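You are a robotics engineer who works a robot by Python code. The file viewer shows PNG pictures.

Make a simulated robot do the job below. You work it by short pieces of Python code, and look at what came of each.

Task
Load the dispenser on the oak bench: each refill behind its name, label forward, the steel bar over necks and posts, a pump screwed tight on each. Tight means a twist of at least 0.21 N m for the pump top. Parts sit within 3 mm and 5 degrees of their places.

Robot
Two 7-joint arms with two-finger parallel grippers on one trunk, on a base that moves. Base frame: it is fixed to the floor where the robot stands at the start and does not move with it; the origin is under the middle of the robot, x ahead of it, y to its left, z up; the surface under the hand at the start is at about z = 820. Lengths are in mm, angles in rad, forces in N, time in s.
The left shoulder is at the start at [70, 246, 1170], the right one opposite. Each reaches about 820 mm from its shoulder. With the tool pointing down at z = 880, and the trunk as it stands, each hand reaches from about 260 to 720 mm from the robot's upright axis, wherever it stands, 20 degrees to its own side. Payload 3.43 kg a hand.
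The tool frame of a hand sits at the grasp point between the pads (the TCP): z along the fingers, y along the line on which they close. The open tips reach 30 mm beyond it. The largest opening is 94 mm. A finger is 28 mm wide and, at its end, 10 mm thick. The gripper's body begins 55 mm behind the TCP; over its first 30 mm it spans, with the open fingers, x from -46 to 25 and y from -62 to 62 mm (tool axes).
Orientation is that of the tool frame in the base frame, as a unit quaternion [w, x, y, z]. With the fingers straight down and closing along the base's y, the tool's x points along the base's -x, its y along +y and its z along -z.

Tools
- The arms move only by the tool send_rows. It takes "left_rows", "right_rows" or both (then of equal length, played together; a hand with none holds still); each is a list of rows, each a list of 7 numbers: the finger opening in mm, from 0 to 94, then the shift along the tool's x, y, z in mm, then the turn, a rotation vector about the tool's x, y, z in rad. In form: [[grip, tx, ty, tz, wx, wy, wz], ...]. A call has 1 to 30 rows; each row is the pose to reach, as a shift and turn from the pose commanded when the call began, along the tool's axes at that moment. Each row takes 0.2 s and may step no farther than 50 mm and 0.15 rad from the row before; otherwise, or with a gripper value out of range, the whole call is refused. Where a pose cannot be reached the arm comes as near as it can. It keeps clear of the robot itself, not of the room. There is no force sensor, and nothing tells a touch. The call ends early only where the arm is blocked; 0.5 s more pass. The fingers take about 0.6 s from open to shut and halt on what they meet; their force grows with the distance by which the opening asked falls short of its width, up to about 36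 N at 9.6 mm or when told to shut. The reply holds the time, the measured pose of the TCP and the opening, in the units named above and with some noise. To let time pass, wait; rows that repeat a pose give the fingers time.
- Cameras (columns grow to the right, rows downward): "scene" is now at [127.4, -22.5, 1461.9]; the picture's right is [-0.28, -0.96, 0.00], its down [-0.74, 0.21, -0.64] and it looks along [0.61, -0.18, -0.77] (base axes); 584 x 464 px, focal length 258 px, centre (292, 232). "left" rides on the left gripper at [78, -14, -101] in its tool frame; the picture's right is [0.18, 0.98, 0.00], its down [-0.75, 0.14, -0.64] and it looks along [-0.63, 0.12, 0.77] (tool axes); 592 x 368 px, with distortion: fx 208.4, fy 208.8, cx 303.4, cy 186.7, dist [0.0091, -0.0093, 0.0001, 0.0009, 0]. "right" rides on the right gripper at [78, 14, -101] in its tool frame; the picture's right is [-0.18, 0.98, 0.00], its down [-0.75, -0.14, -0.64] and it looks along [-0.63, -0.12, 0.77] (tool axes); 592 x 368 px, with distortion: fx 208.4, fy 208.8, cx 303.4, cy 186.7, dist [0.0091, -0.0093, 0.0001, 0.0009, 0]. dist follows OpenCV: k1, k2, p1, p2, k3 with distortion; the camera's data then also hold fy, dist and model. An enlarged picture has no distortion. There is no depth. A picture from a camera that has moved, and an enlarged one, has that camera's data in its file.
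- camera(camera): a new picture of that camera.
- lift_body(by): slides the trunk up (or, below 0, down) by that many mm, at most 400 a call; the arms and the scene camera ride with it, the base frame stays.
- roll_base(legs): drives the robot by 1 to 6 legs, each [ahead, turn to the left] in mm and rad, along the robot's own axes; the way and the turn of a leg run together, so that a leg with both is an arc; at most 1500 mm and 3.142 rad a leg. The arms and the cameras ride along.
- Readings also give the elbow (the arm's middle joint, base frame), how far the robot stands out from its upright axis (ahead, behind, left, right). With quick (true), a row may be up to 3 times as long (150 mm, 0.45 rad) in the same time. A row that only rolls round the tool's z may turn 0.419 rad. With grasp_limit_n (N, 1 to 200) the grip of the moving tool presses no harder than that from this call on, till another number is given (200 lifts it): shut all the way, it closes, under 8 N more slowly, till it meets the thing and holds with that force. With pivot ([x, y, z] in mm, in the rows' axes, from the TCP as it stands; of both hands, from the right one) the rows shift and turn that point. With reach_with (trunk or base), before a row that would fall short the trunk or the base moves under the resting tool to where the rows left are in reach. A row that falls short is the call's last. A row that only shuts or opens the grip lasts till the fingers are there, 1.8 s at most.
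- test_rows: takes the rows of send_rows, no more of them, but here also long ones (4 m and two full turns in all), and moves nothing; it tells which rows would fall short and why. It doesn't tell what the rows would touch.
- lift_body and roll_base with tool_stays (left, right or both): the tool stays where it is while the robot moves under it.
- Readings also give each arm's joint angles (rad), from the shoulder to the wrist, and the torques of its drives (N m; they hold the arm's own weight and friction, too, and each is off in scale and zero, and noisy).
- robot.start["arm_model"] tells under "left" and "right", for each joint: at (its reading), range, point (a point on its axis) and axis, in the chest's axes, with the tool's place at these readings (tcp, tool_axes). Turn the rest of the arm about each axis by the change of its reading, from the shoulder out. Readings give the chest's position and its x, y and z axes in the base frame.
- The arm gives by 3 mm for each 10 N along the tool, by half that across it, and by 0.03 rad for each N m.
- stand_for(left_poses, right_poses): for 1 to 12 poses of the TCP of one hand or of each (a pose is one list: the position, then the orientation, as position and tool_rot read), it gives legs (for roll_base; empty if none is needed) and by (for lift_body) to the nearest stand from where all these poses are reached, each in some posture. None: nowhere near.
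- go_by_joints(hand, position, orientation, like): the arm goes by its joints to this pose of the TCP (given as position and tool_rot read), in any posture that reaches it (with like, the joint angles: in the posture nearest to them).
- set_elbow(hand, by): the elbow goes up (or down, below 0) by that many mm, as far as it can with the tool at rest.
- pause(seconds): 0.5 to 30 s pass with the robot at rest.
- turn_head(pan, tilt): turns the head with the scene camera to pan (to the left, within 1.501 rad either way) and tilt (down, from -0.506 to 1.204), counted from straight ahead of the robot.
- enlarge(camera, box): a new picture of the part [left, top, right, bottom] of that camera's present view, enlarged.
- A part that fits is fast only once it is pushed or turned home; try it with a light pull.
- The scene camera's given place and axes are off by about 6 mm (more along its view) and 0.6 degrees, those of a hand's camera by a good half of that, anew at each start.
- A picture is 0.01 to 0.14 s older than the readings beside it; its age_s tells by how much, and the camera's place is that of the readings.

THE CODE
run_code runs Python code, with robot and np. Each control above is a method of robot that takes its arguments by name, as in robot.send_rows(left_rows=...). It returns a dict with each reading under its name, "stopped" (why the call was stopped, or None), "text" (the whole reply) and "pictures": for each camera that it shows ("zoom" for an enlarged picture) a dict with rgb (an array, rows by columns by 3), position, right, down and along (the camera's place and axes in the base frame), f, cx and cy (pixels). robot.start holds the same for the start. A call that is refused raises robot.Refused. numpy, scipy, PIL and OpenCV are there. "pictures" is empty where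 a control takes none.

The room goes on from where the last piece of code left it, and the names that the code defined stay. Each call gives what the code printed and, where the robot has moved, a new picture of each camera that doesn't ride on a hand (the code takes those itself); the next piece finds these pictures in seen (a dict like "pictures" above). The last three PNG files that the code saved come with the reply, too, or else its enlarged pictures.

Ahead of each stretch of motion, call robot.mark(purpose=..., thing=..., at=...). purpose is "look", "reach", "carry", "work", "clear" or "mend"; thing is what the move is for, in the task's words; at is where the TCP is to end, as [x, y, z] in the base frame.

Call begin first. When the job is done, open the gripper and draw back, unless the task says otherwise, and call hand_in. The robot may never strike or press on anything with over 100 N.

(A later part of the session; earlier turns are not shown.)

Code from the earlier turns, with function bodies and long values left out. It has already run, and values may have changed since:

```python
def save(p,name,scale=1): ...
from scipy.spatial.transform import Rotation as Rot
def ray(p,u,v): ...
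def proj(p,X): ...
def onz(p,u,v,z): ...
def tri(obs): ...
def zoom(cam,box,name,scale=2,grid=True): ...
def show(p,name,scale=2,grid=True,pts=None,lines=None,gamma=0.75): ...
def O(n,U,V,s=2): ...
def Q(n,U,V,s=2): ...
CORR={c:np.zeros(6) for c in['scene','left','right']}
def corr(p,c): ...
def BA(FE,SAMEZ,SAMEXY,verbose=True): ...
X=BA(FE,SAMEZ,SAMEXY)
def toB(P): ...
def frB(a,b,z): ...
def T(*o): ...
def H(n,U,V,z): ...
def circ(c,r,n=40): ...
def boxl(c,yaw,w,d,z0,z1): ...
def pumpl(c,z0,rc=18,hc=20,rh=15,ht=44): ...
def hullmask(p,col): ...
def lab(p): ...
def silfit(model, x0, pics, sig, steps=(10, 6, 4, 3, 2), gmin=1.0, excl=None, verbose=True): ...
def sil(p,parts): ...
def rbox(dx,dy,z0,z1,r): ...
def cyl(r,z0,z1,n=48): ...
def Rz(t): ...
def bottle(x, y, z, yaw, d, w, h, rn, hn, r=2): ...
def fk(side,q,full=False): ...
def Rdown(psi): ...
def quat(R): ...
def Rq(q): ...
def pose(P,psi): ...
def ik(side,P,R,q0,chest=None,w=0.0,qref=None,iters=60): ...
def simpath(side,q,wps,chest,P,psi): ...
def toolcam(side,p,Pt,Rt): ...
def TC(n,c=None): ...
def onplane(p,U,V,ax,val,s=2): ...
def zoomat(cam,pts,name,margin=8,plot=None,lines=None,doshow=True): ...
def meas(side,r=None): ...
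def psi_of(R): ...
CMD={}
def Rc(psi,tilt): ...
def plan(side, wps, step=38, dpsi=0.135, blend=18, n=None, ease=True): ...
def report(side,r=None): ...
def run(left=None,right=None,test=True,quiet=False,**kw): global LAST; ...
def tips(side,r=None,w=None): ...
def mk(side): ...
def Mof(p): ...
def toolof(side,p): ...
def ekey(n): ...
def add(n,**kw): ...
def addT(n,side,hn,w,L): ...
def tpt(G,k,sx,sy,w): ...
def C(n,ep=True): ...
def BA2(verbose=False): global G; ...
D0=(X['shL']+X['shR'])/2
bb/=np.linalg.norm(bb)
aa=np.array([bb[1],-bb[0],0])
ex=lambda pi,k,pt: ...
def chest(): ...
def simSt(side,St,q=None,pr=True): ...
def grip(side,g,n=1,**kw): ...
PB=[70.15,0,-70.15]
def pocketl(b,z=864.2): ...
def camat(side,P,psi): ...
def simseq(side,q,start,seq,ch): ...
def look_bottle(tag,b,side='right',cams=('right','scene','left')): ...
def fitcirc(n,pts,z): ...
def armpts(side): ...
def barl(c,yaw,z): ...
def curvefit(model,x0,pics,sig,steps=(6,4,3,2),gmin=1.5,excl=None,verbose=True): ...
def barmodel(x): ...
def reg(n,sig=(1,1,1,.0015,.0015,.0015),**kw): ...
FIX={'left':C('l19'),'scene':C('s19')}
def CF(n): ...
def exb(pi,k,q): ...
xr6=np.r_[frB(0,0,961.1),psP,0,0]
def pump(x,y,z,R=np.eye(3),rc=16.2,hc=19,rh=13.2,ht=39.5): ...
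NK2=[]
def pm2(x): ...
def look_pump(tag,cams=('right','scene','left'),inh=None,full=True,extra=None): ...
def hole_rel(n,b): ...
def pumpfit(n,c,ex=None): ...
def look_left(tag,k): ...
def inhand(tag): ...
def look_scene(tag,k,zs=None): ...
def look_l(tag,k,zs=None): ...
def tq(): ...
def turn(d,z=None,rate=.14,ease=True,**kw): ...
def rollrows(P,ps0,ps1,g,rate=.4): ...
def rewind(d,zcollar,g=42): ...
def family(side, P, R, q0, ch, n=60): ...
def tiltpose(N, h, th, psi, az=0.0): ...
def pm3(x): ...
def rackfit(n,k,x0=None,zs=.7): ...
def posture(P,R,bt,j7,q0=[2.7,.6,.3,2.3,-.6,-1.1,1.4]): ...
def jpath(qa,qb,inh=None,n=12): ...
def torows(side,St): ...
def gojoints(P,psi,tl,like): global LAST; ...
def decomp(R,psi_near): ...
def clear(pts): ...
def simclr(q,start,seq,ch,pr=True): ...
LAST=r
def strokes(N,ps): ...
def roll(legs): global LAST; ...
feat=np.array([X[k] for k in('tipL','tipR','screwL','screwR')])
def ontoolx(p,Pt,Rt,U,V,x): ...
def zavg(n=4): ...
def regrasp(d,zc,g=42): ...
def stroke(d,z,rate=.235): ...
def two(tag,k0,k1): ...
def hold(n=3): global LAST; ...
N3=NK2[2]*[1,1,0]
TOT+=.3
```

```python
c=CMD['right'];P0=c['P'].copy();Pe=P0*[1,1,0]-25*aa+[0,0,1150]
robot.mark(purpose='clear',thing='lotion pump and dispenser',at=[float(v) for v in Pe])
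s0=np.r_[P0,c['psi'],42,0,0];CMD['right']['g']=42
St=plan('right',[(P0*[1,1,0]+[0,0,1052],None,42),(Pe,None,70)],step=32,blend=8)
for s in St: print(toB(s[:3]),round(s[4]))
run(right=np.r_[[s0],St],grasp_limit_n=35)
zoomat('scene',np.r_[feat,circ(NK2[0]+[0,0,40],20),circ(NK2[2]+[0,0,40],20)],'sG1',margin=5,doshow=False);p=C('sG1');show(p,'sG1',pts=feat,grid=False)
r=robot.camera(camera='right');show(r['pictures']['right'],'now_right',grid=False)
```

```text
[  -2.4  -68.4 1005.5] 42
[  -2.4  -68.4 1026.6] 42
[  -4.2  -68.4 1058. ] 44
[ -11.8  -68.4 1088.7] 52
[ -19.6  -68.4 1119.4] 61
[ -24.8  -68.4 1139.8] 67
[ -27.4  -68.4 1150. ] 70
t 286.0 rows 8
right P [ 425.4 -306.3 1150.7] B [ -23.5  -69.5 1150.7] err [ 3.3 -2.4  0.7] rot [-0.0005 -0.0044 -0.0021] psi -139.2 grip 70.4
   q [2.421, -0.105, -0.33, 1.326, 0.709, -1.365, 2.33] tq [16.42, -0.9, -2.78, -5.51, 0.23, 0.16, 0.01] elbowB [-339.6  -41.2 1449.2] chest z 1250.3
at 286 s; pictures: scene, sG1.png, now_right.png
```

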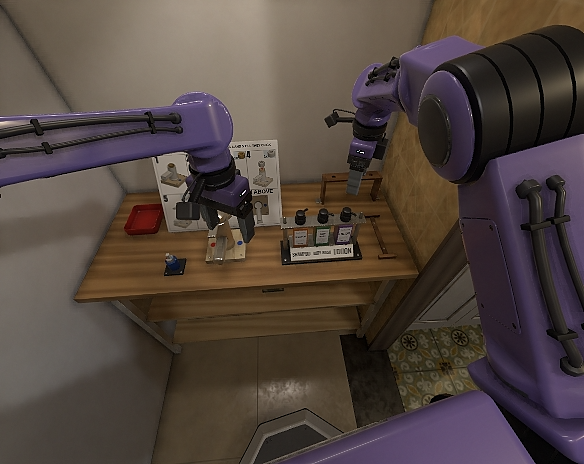

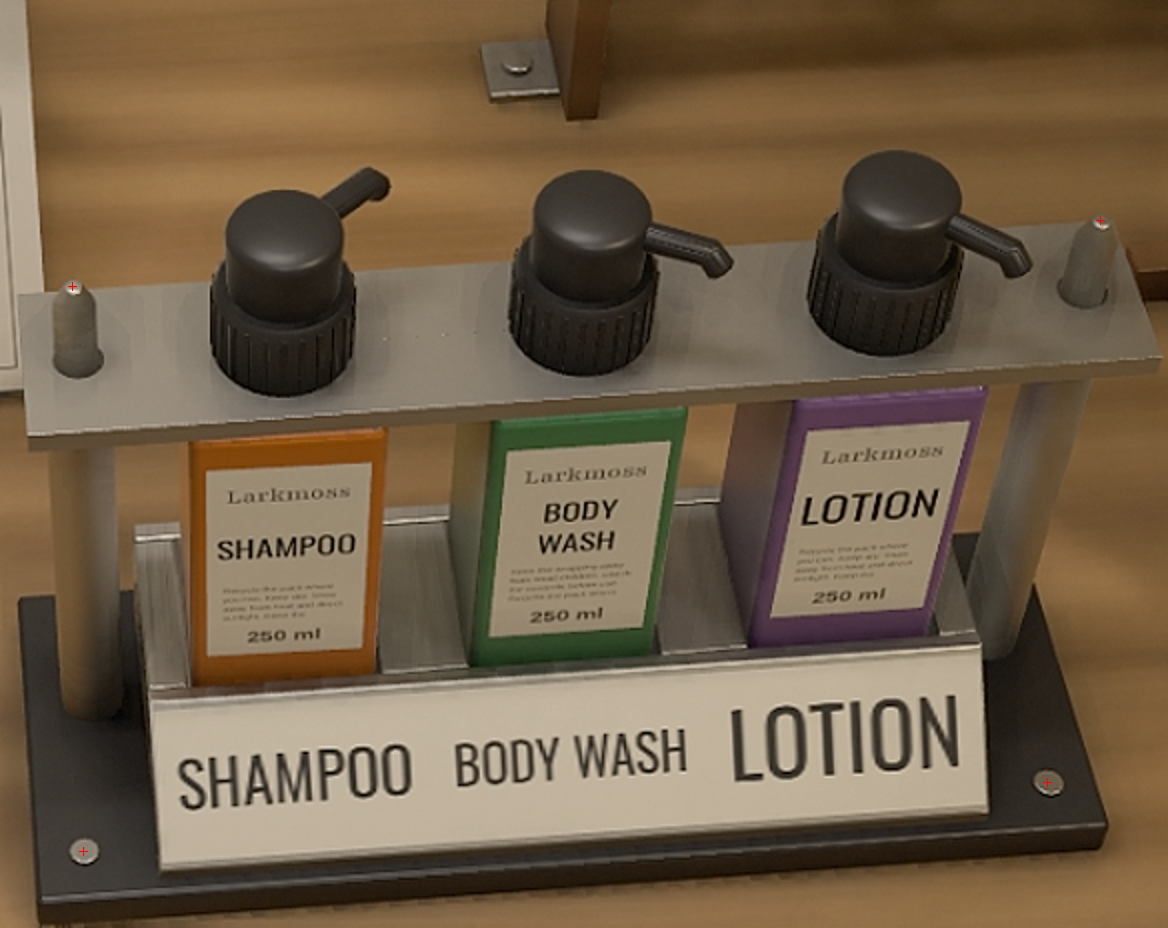

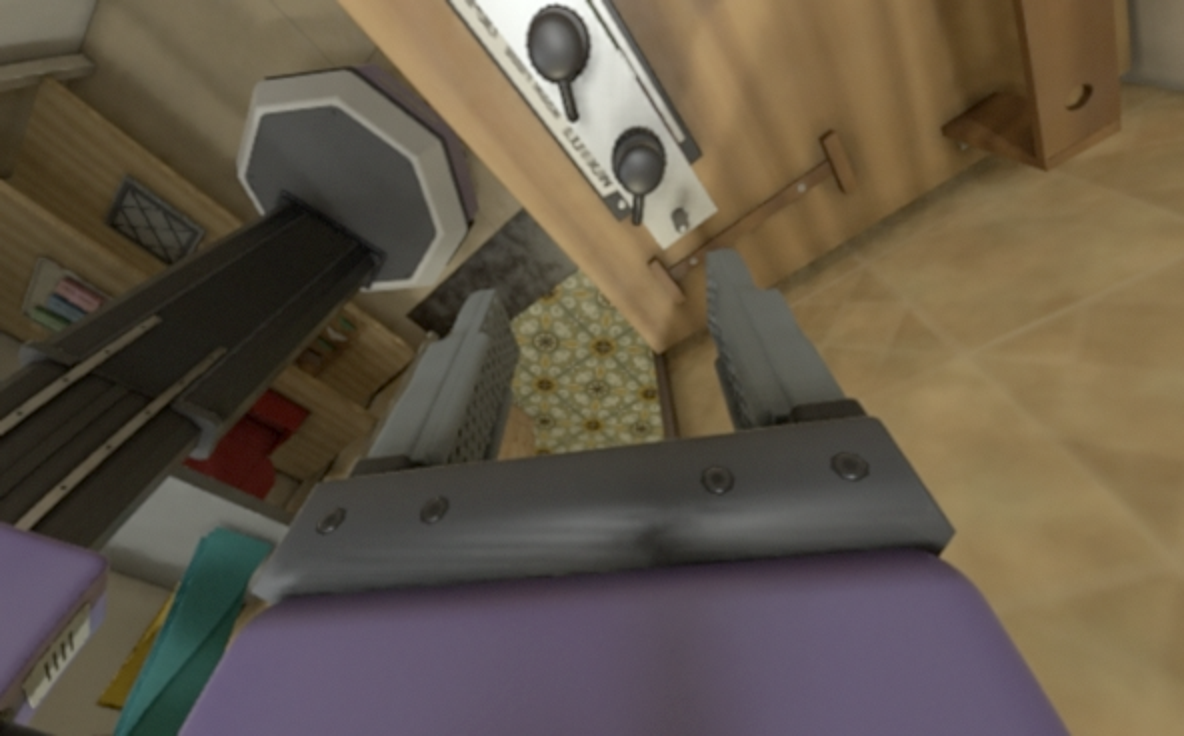

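```python
reg('sG1',tipL=(73,287),tipR=(1101,222),screwL=(84,851),screwR=(1048,783))
p=C('sG1');FIX['scene']={k:p[k] for k in('position','right','down','along')}
xs=[]
for k in range(3):
    x=silfit(pm3,NK2[k]*[1,1,0]+[0,0,962.3],[p],[.6,.6,3],steps=(8,6,4,3),verbose=False);xs.append(x);print('pump',k,toB(x))
def barfront(x):
    R=Rz(x[3])@Rot.from_rotvec([x[5],x[4],0]).as_matrix();t=np.linspace(-128,128,80)
    return [np.c_[t,t*0+s*21.9,t*0]@R.T+x[:3] for s in(1,-1)]+[circ([s,0,0],5.9,40)@R.T+x[:3] for s in(-117.05,117.05)]
xb=curvefit(barfront,xr6,[p],[.5,.5,3,.004,.03,.003],steps=(5,4,3,2));print('bar',toB(xb[:3]),np.degrees(xb[3:]-xr6[3:]).round(2))
for k in range(3):
    pts=np.array([frB(a,PB[k]+b,z) for a in(-24,) for b in(-27,27) for z in(862,948)])
    zoomat('scene',pts,'sH%d'%k,margin=1,doshow=False);show(CF('sH%d'%k),'sH%d'%k)
```

```text
sG1 [ 0.  -0.1 -0.3] [-0.  -0.1 -0.6] res [ 0.1  0.   0.1 -0.2 -0.1  0.2 -0.1 -0. ]
pump 0 [  0.1  69.5 960.9]
pump 1 [  0.2   0.6 960.9]
pump 2 [ -0.1 -69.2 961.4]
n 205 med 0.25
bar [  0.2  -0.3 961.2] [ 0.04 -0.3   0.77]
at 286 s; pictures: sH0.png, sH1.png, sH2.png
```

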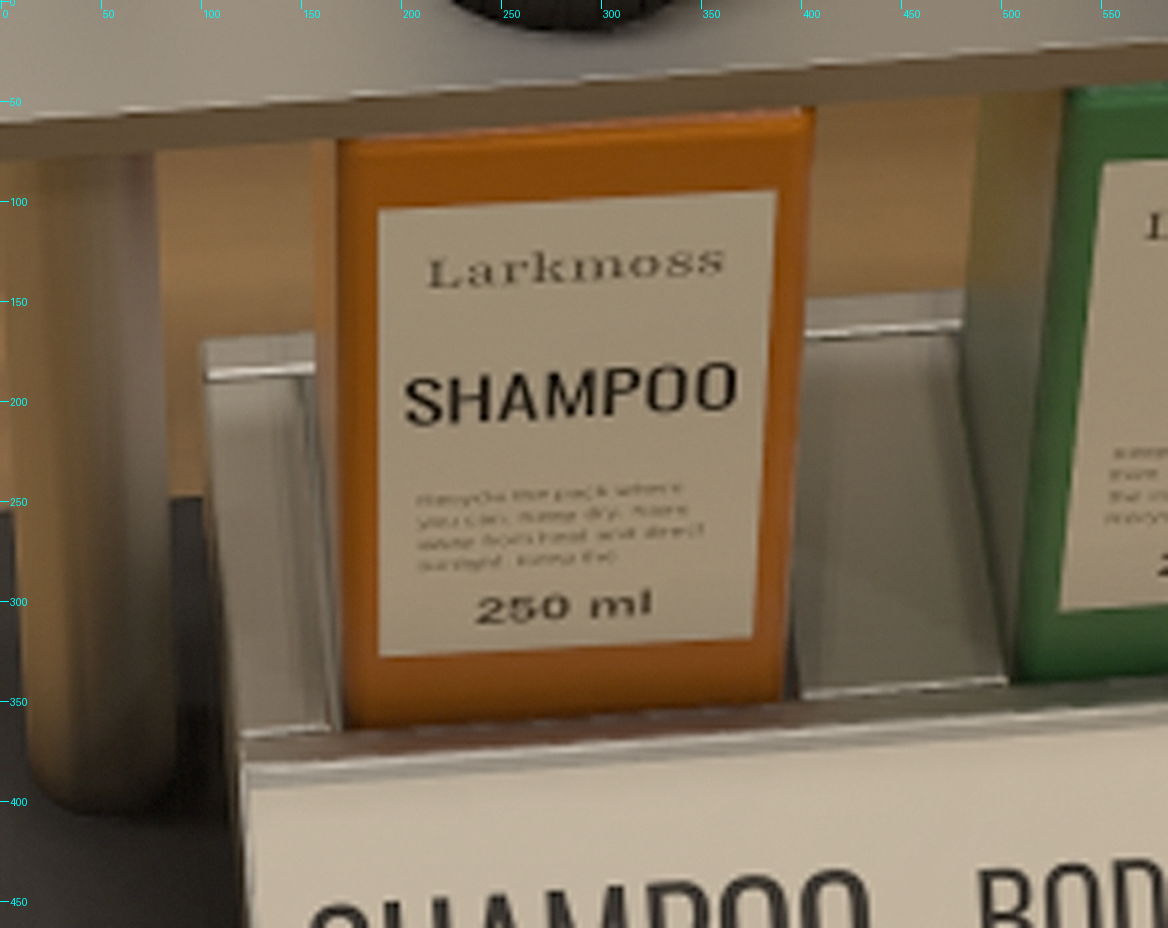

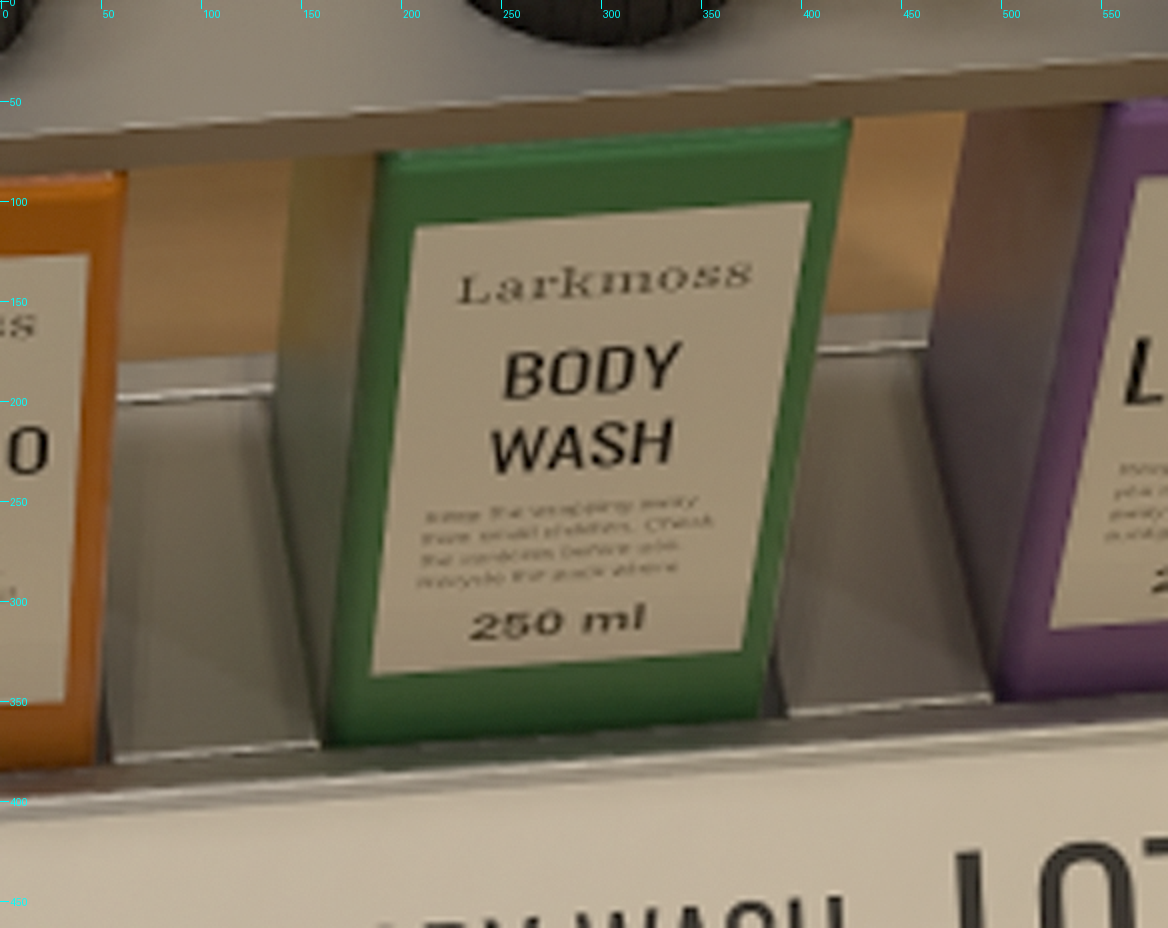

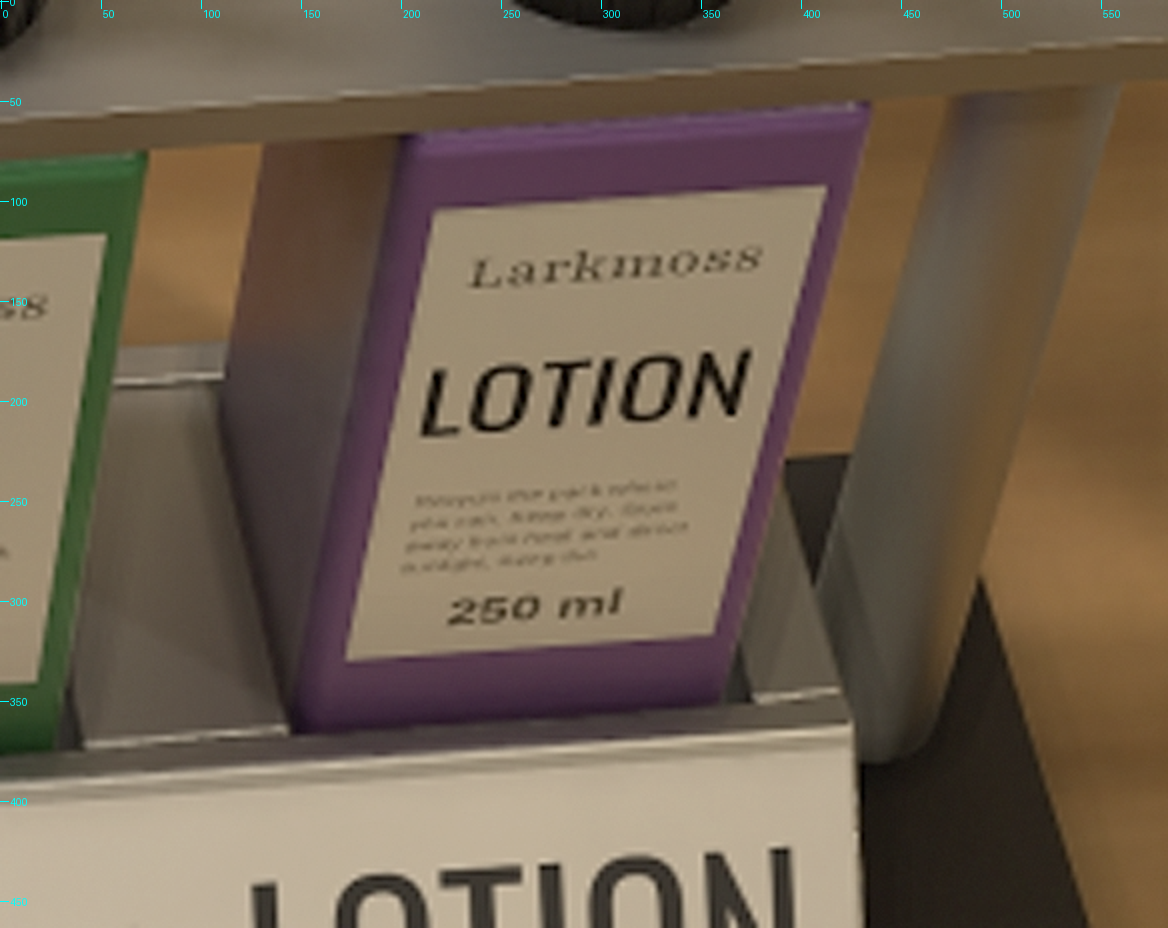

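```python
cor={0:[(378,210),(777,190),(752,637),(379,656)],1:[(415,228),(810,202),(741,649),(371,676)],2:[(434,211),(827,185),(714,634),(346,661)]}
for k in range(3):
    p=CF('sH%d'%k);W=[]
    for U,V in cor[k]:
        d=np.array(p['along'])+np.array(p['right'])*((U/2-.5-p['cx'])/p['f'])+np.array(p['down'])*((V/2-.5-p['cy'])/p['f']);o=np.array(p['position'])
        t=(-22.4-(o-D0)@aa)/(d@aa);W.append(o+d*t)
    W=np.array(W);zt=W[:2,2].mean();zb=W[2:,2].mean();out=[]
    for (i,j,z) in[(0,1,zt),(3,2,zb)]:
        A=onz(p,cor[k][i][0]/2-.5,cor[k][i][1]/2-.5,z);B_=onz(p,cor[k][j][0]/2-.5,cor[k][j][1]/2-.5,z);v=A-B_
        out.append(np.degrees(np.arctan2(-(v@aa),v@bb)))
    print(k,'yaw top,bottom',np.round(out,1),'label z',zt.round(1),zb.round(1),'b off top,bottom',((W[:2].mean(0)-D0)@bb-PB[k]).round(1),((W[2:].mean(0)-D0)@bb-PB[k]).round(1))
show(robot.start['pictures']['scene'],'start_scene',grid=False)
r=robot.camera(camera='scene');show(r['pictures']['scene'],'end_scene',grid=False)
ks=['cs1','cs2','ts1','ts2','ts3','blue','labTL','labBL','labBR','rackscrew']
zoomat('scene',np.array([frB(-120,720,820),frB(330,700,900),frB(-120,100,820),frB(270,100,1085)]),'sI',margin=4,doshow=False);show(CF('sI'),'sI',grid=False,pts=np.array([X[k] for k in ks]))
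```

```text
0 yaw top,bottom [-1.2 -1.2] label z 943.8 873.5 b off top,bottom -0.4 -0.3
1 yaw top,bottom [-0.   0.3] label z 944.0 873.8 b off top,bottom 0.2 0.2
2 yaw top,bottom [0.  0.4] label z 944.2 873.9 b off top,bottom 0.5 0.2
at 286 s; pictures: start_scene.png, end_scene.png, sI.png
```

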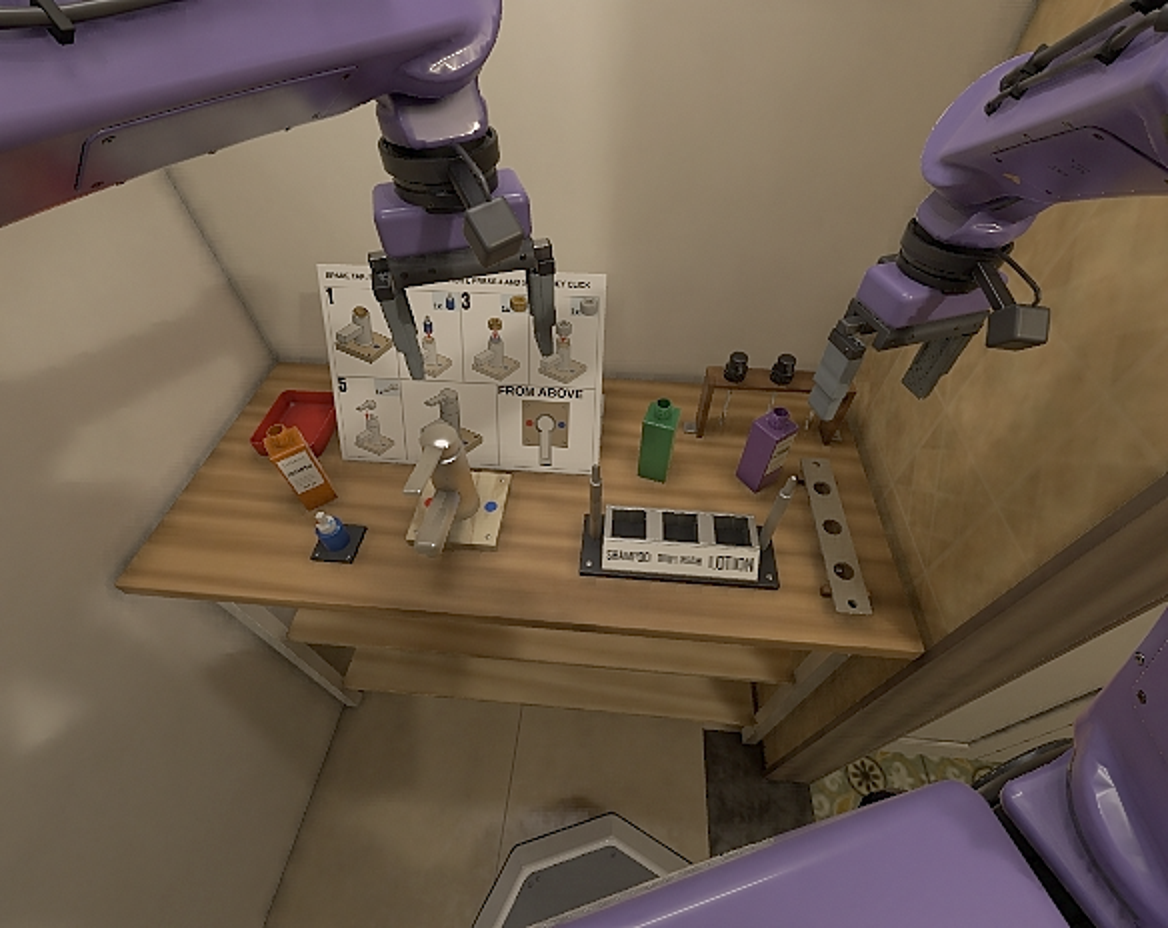

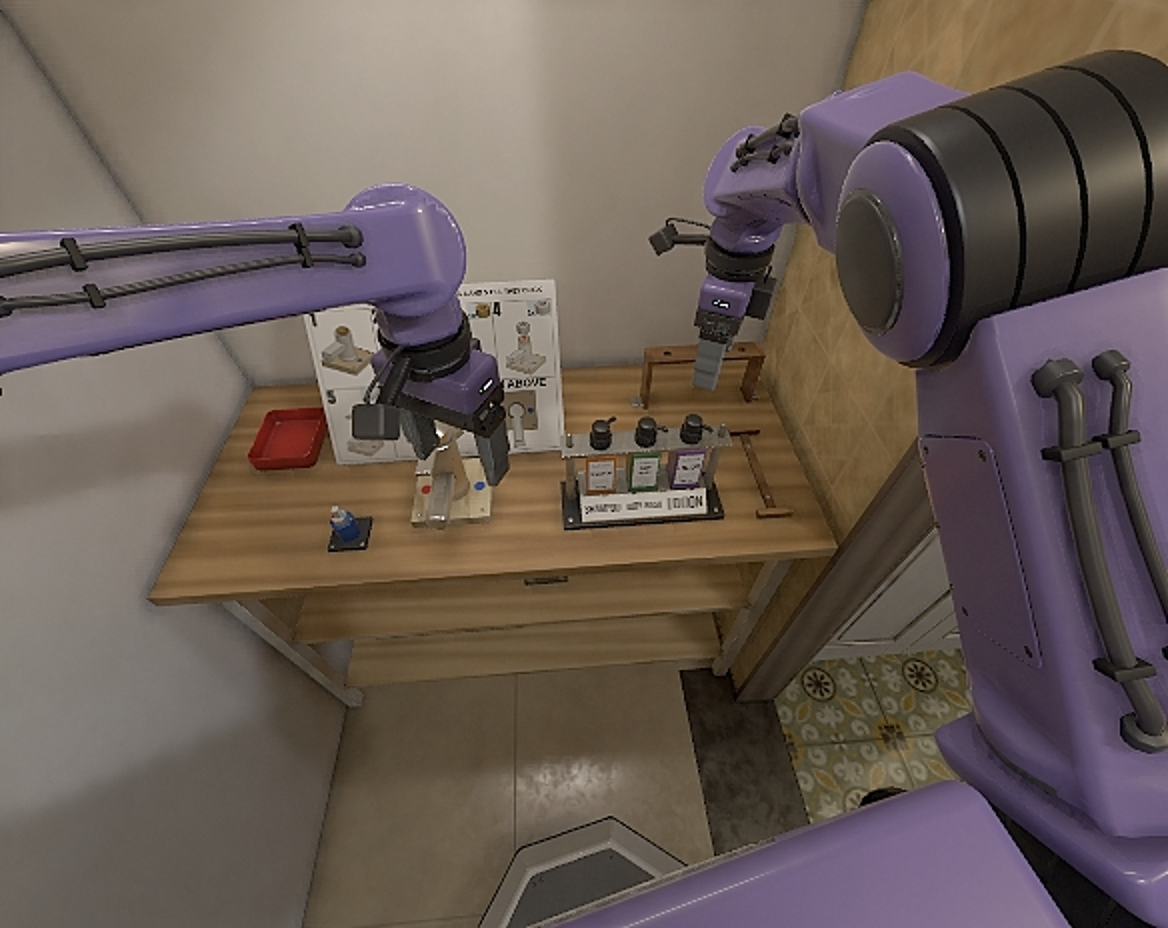

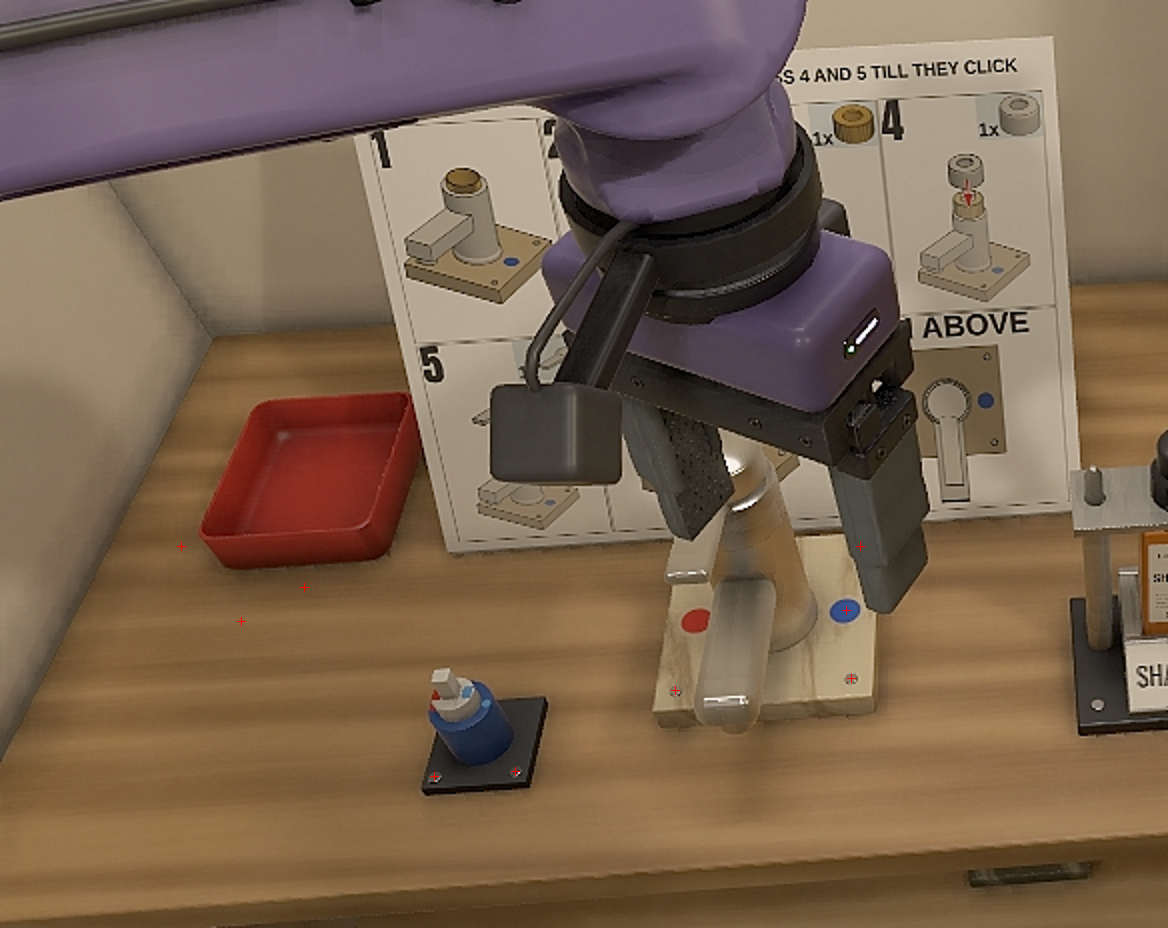

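```python
ps=corr(robot.start['pictures']['scene'],CORR['scene']);pe=CF('sI')
for nm,a,b,z in[('tray front-left',(250,441),(201,533),852),('tray back-left',(286,390),(257,403),852),('sign bottom-left',(342,459),(448,552),821)]:
    A=onz(ps,a[0]/2-.5,a[1]/2-.5,z);B_=onz(pe,b[0]/2-.5,b[1]/2-.5,z);print(nm,toB(A),toB(B_))
print(LAST['left_grip_width'],LAST['right_grip_width'],toB(LAST['left_position']),toB(LAST['right_position']))
```

```text
tray front-left [118.5 690.4 852. ] [118.5 688.8 852. ]
tray back-left [242.4 688.7 852. ] [238.6 690.6 852. ]
sign bottom-left [118.  547.1 821. ] [116.2 543.7 821. ]
72.1 70.4 [-184.   229.8 1179.7] [ -23.5  -69.5 1150.7]
at 286 s; pictures: none, as the robot has not moved
```

Request:
hand_in()

```text
Handed in.
```

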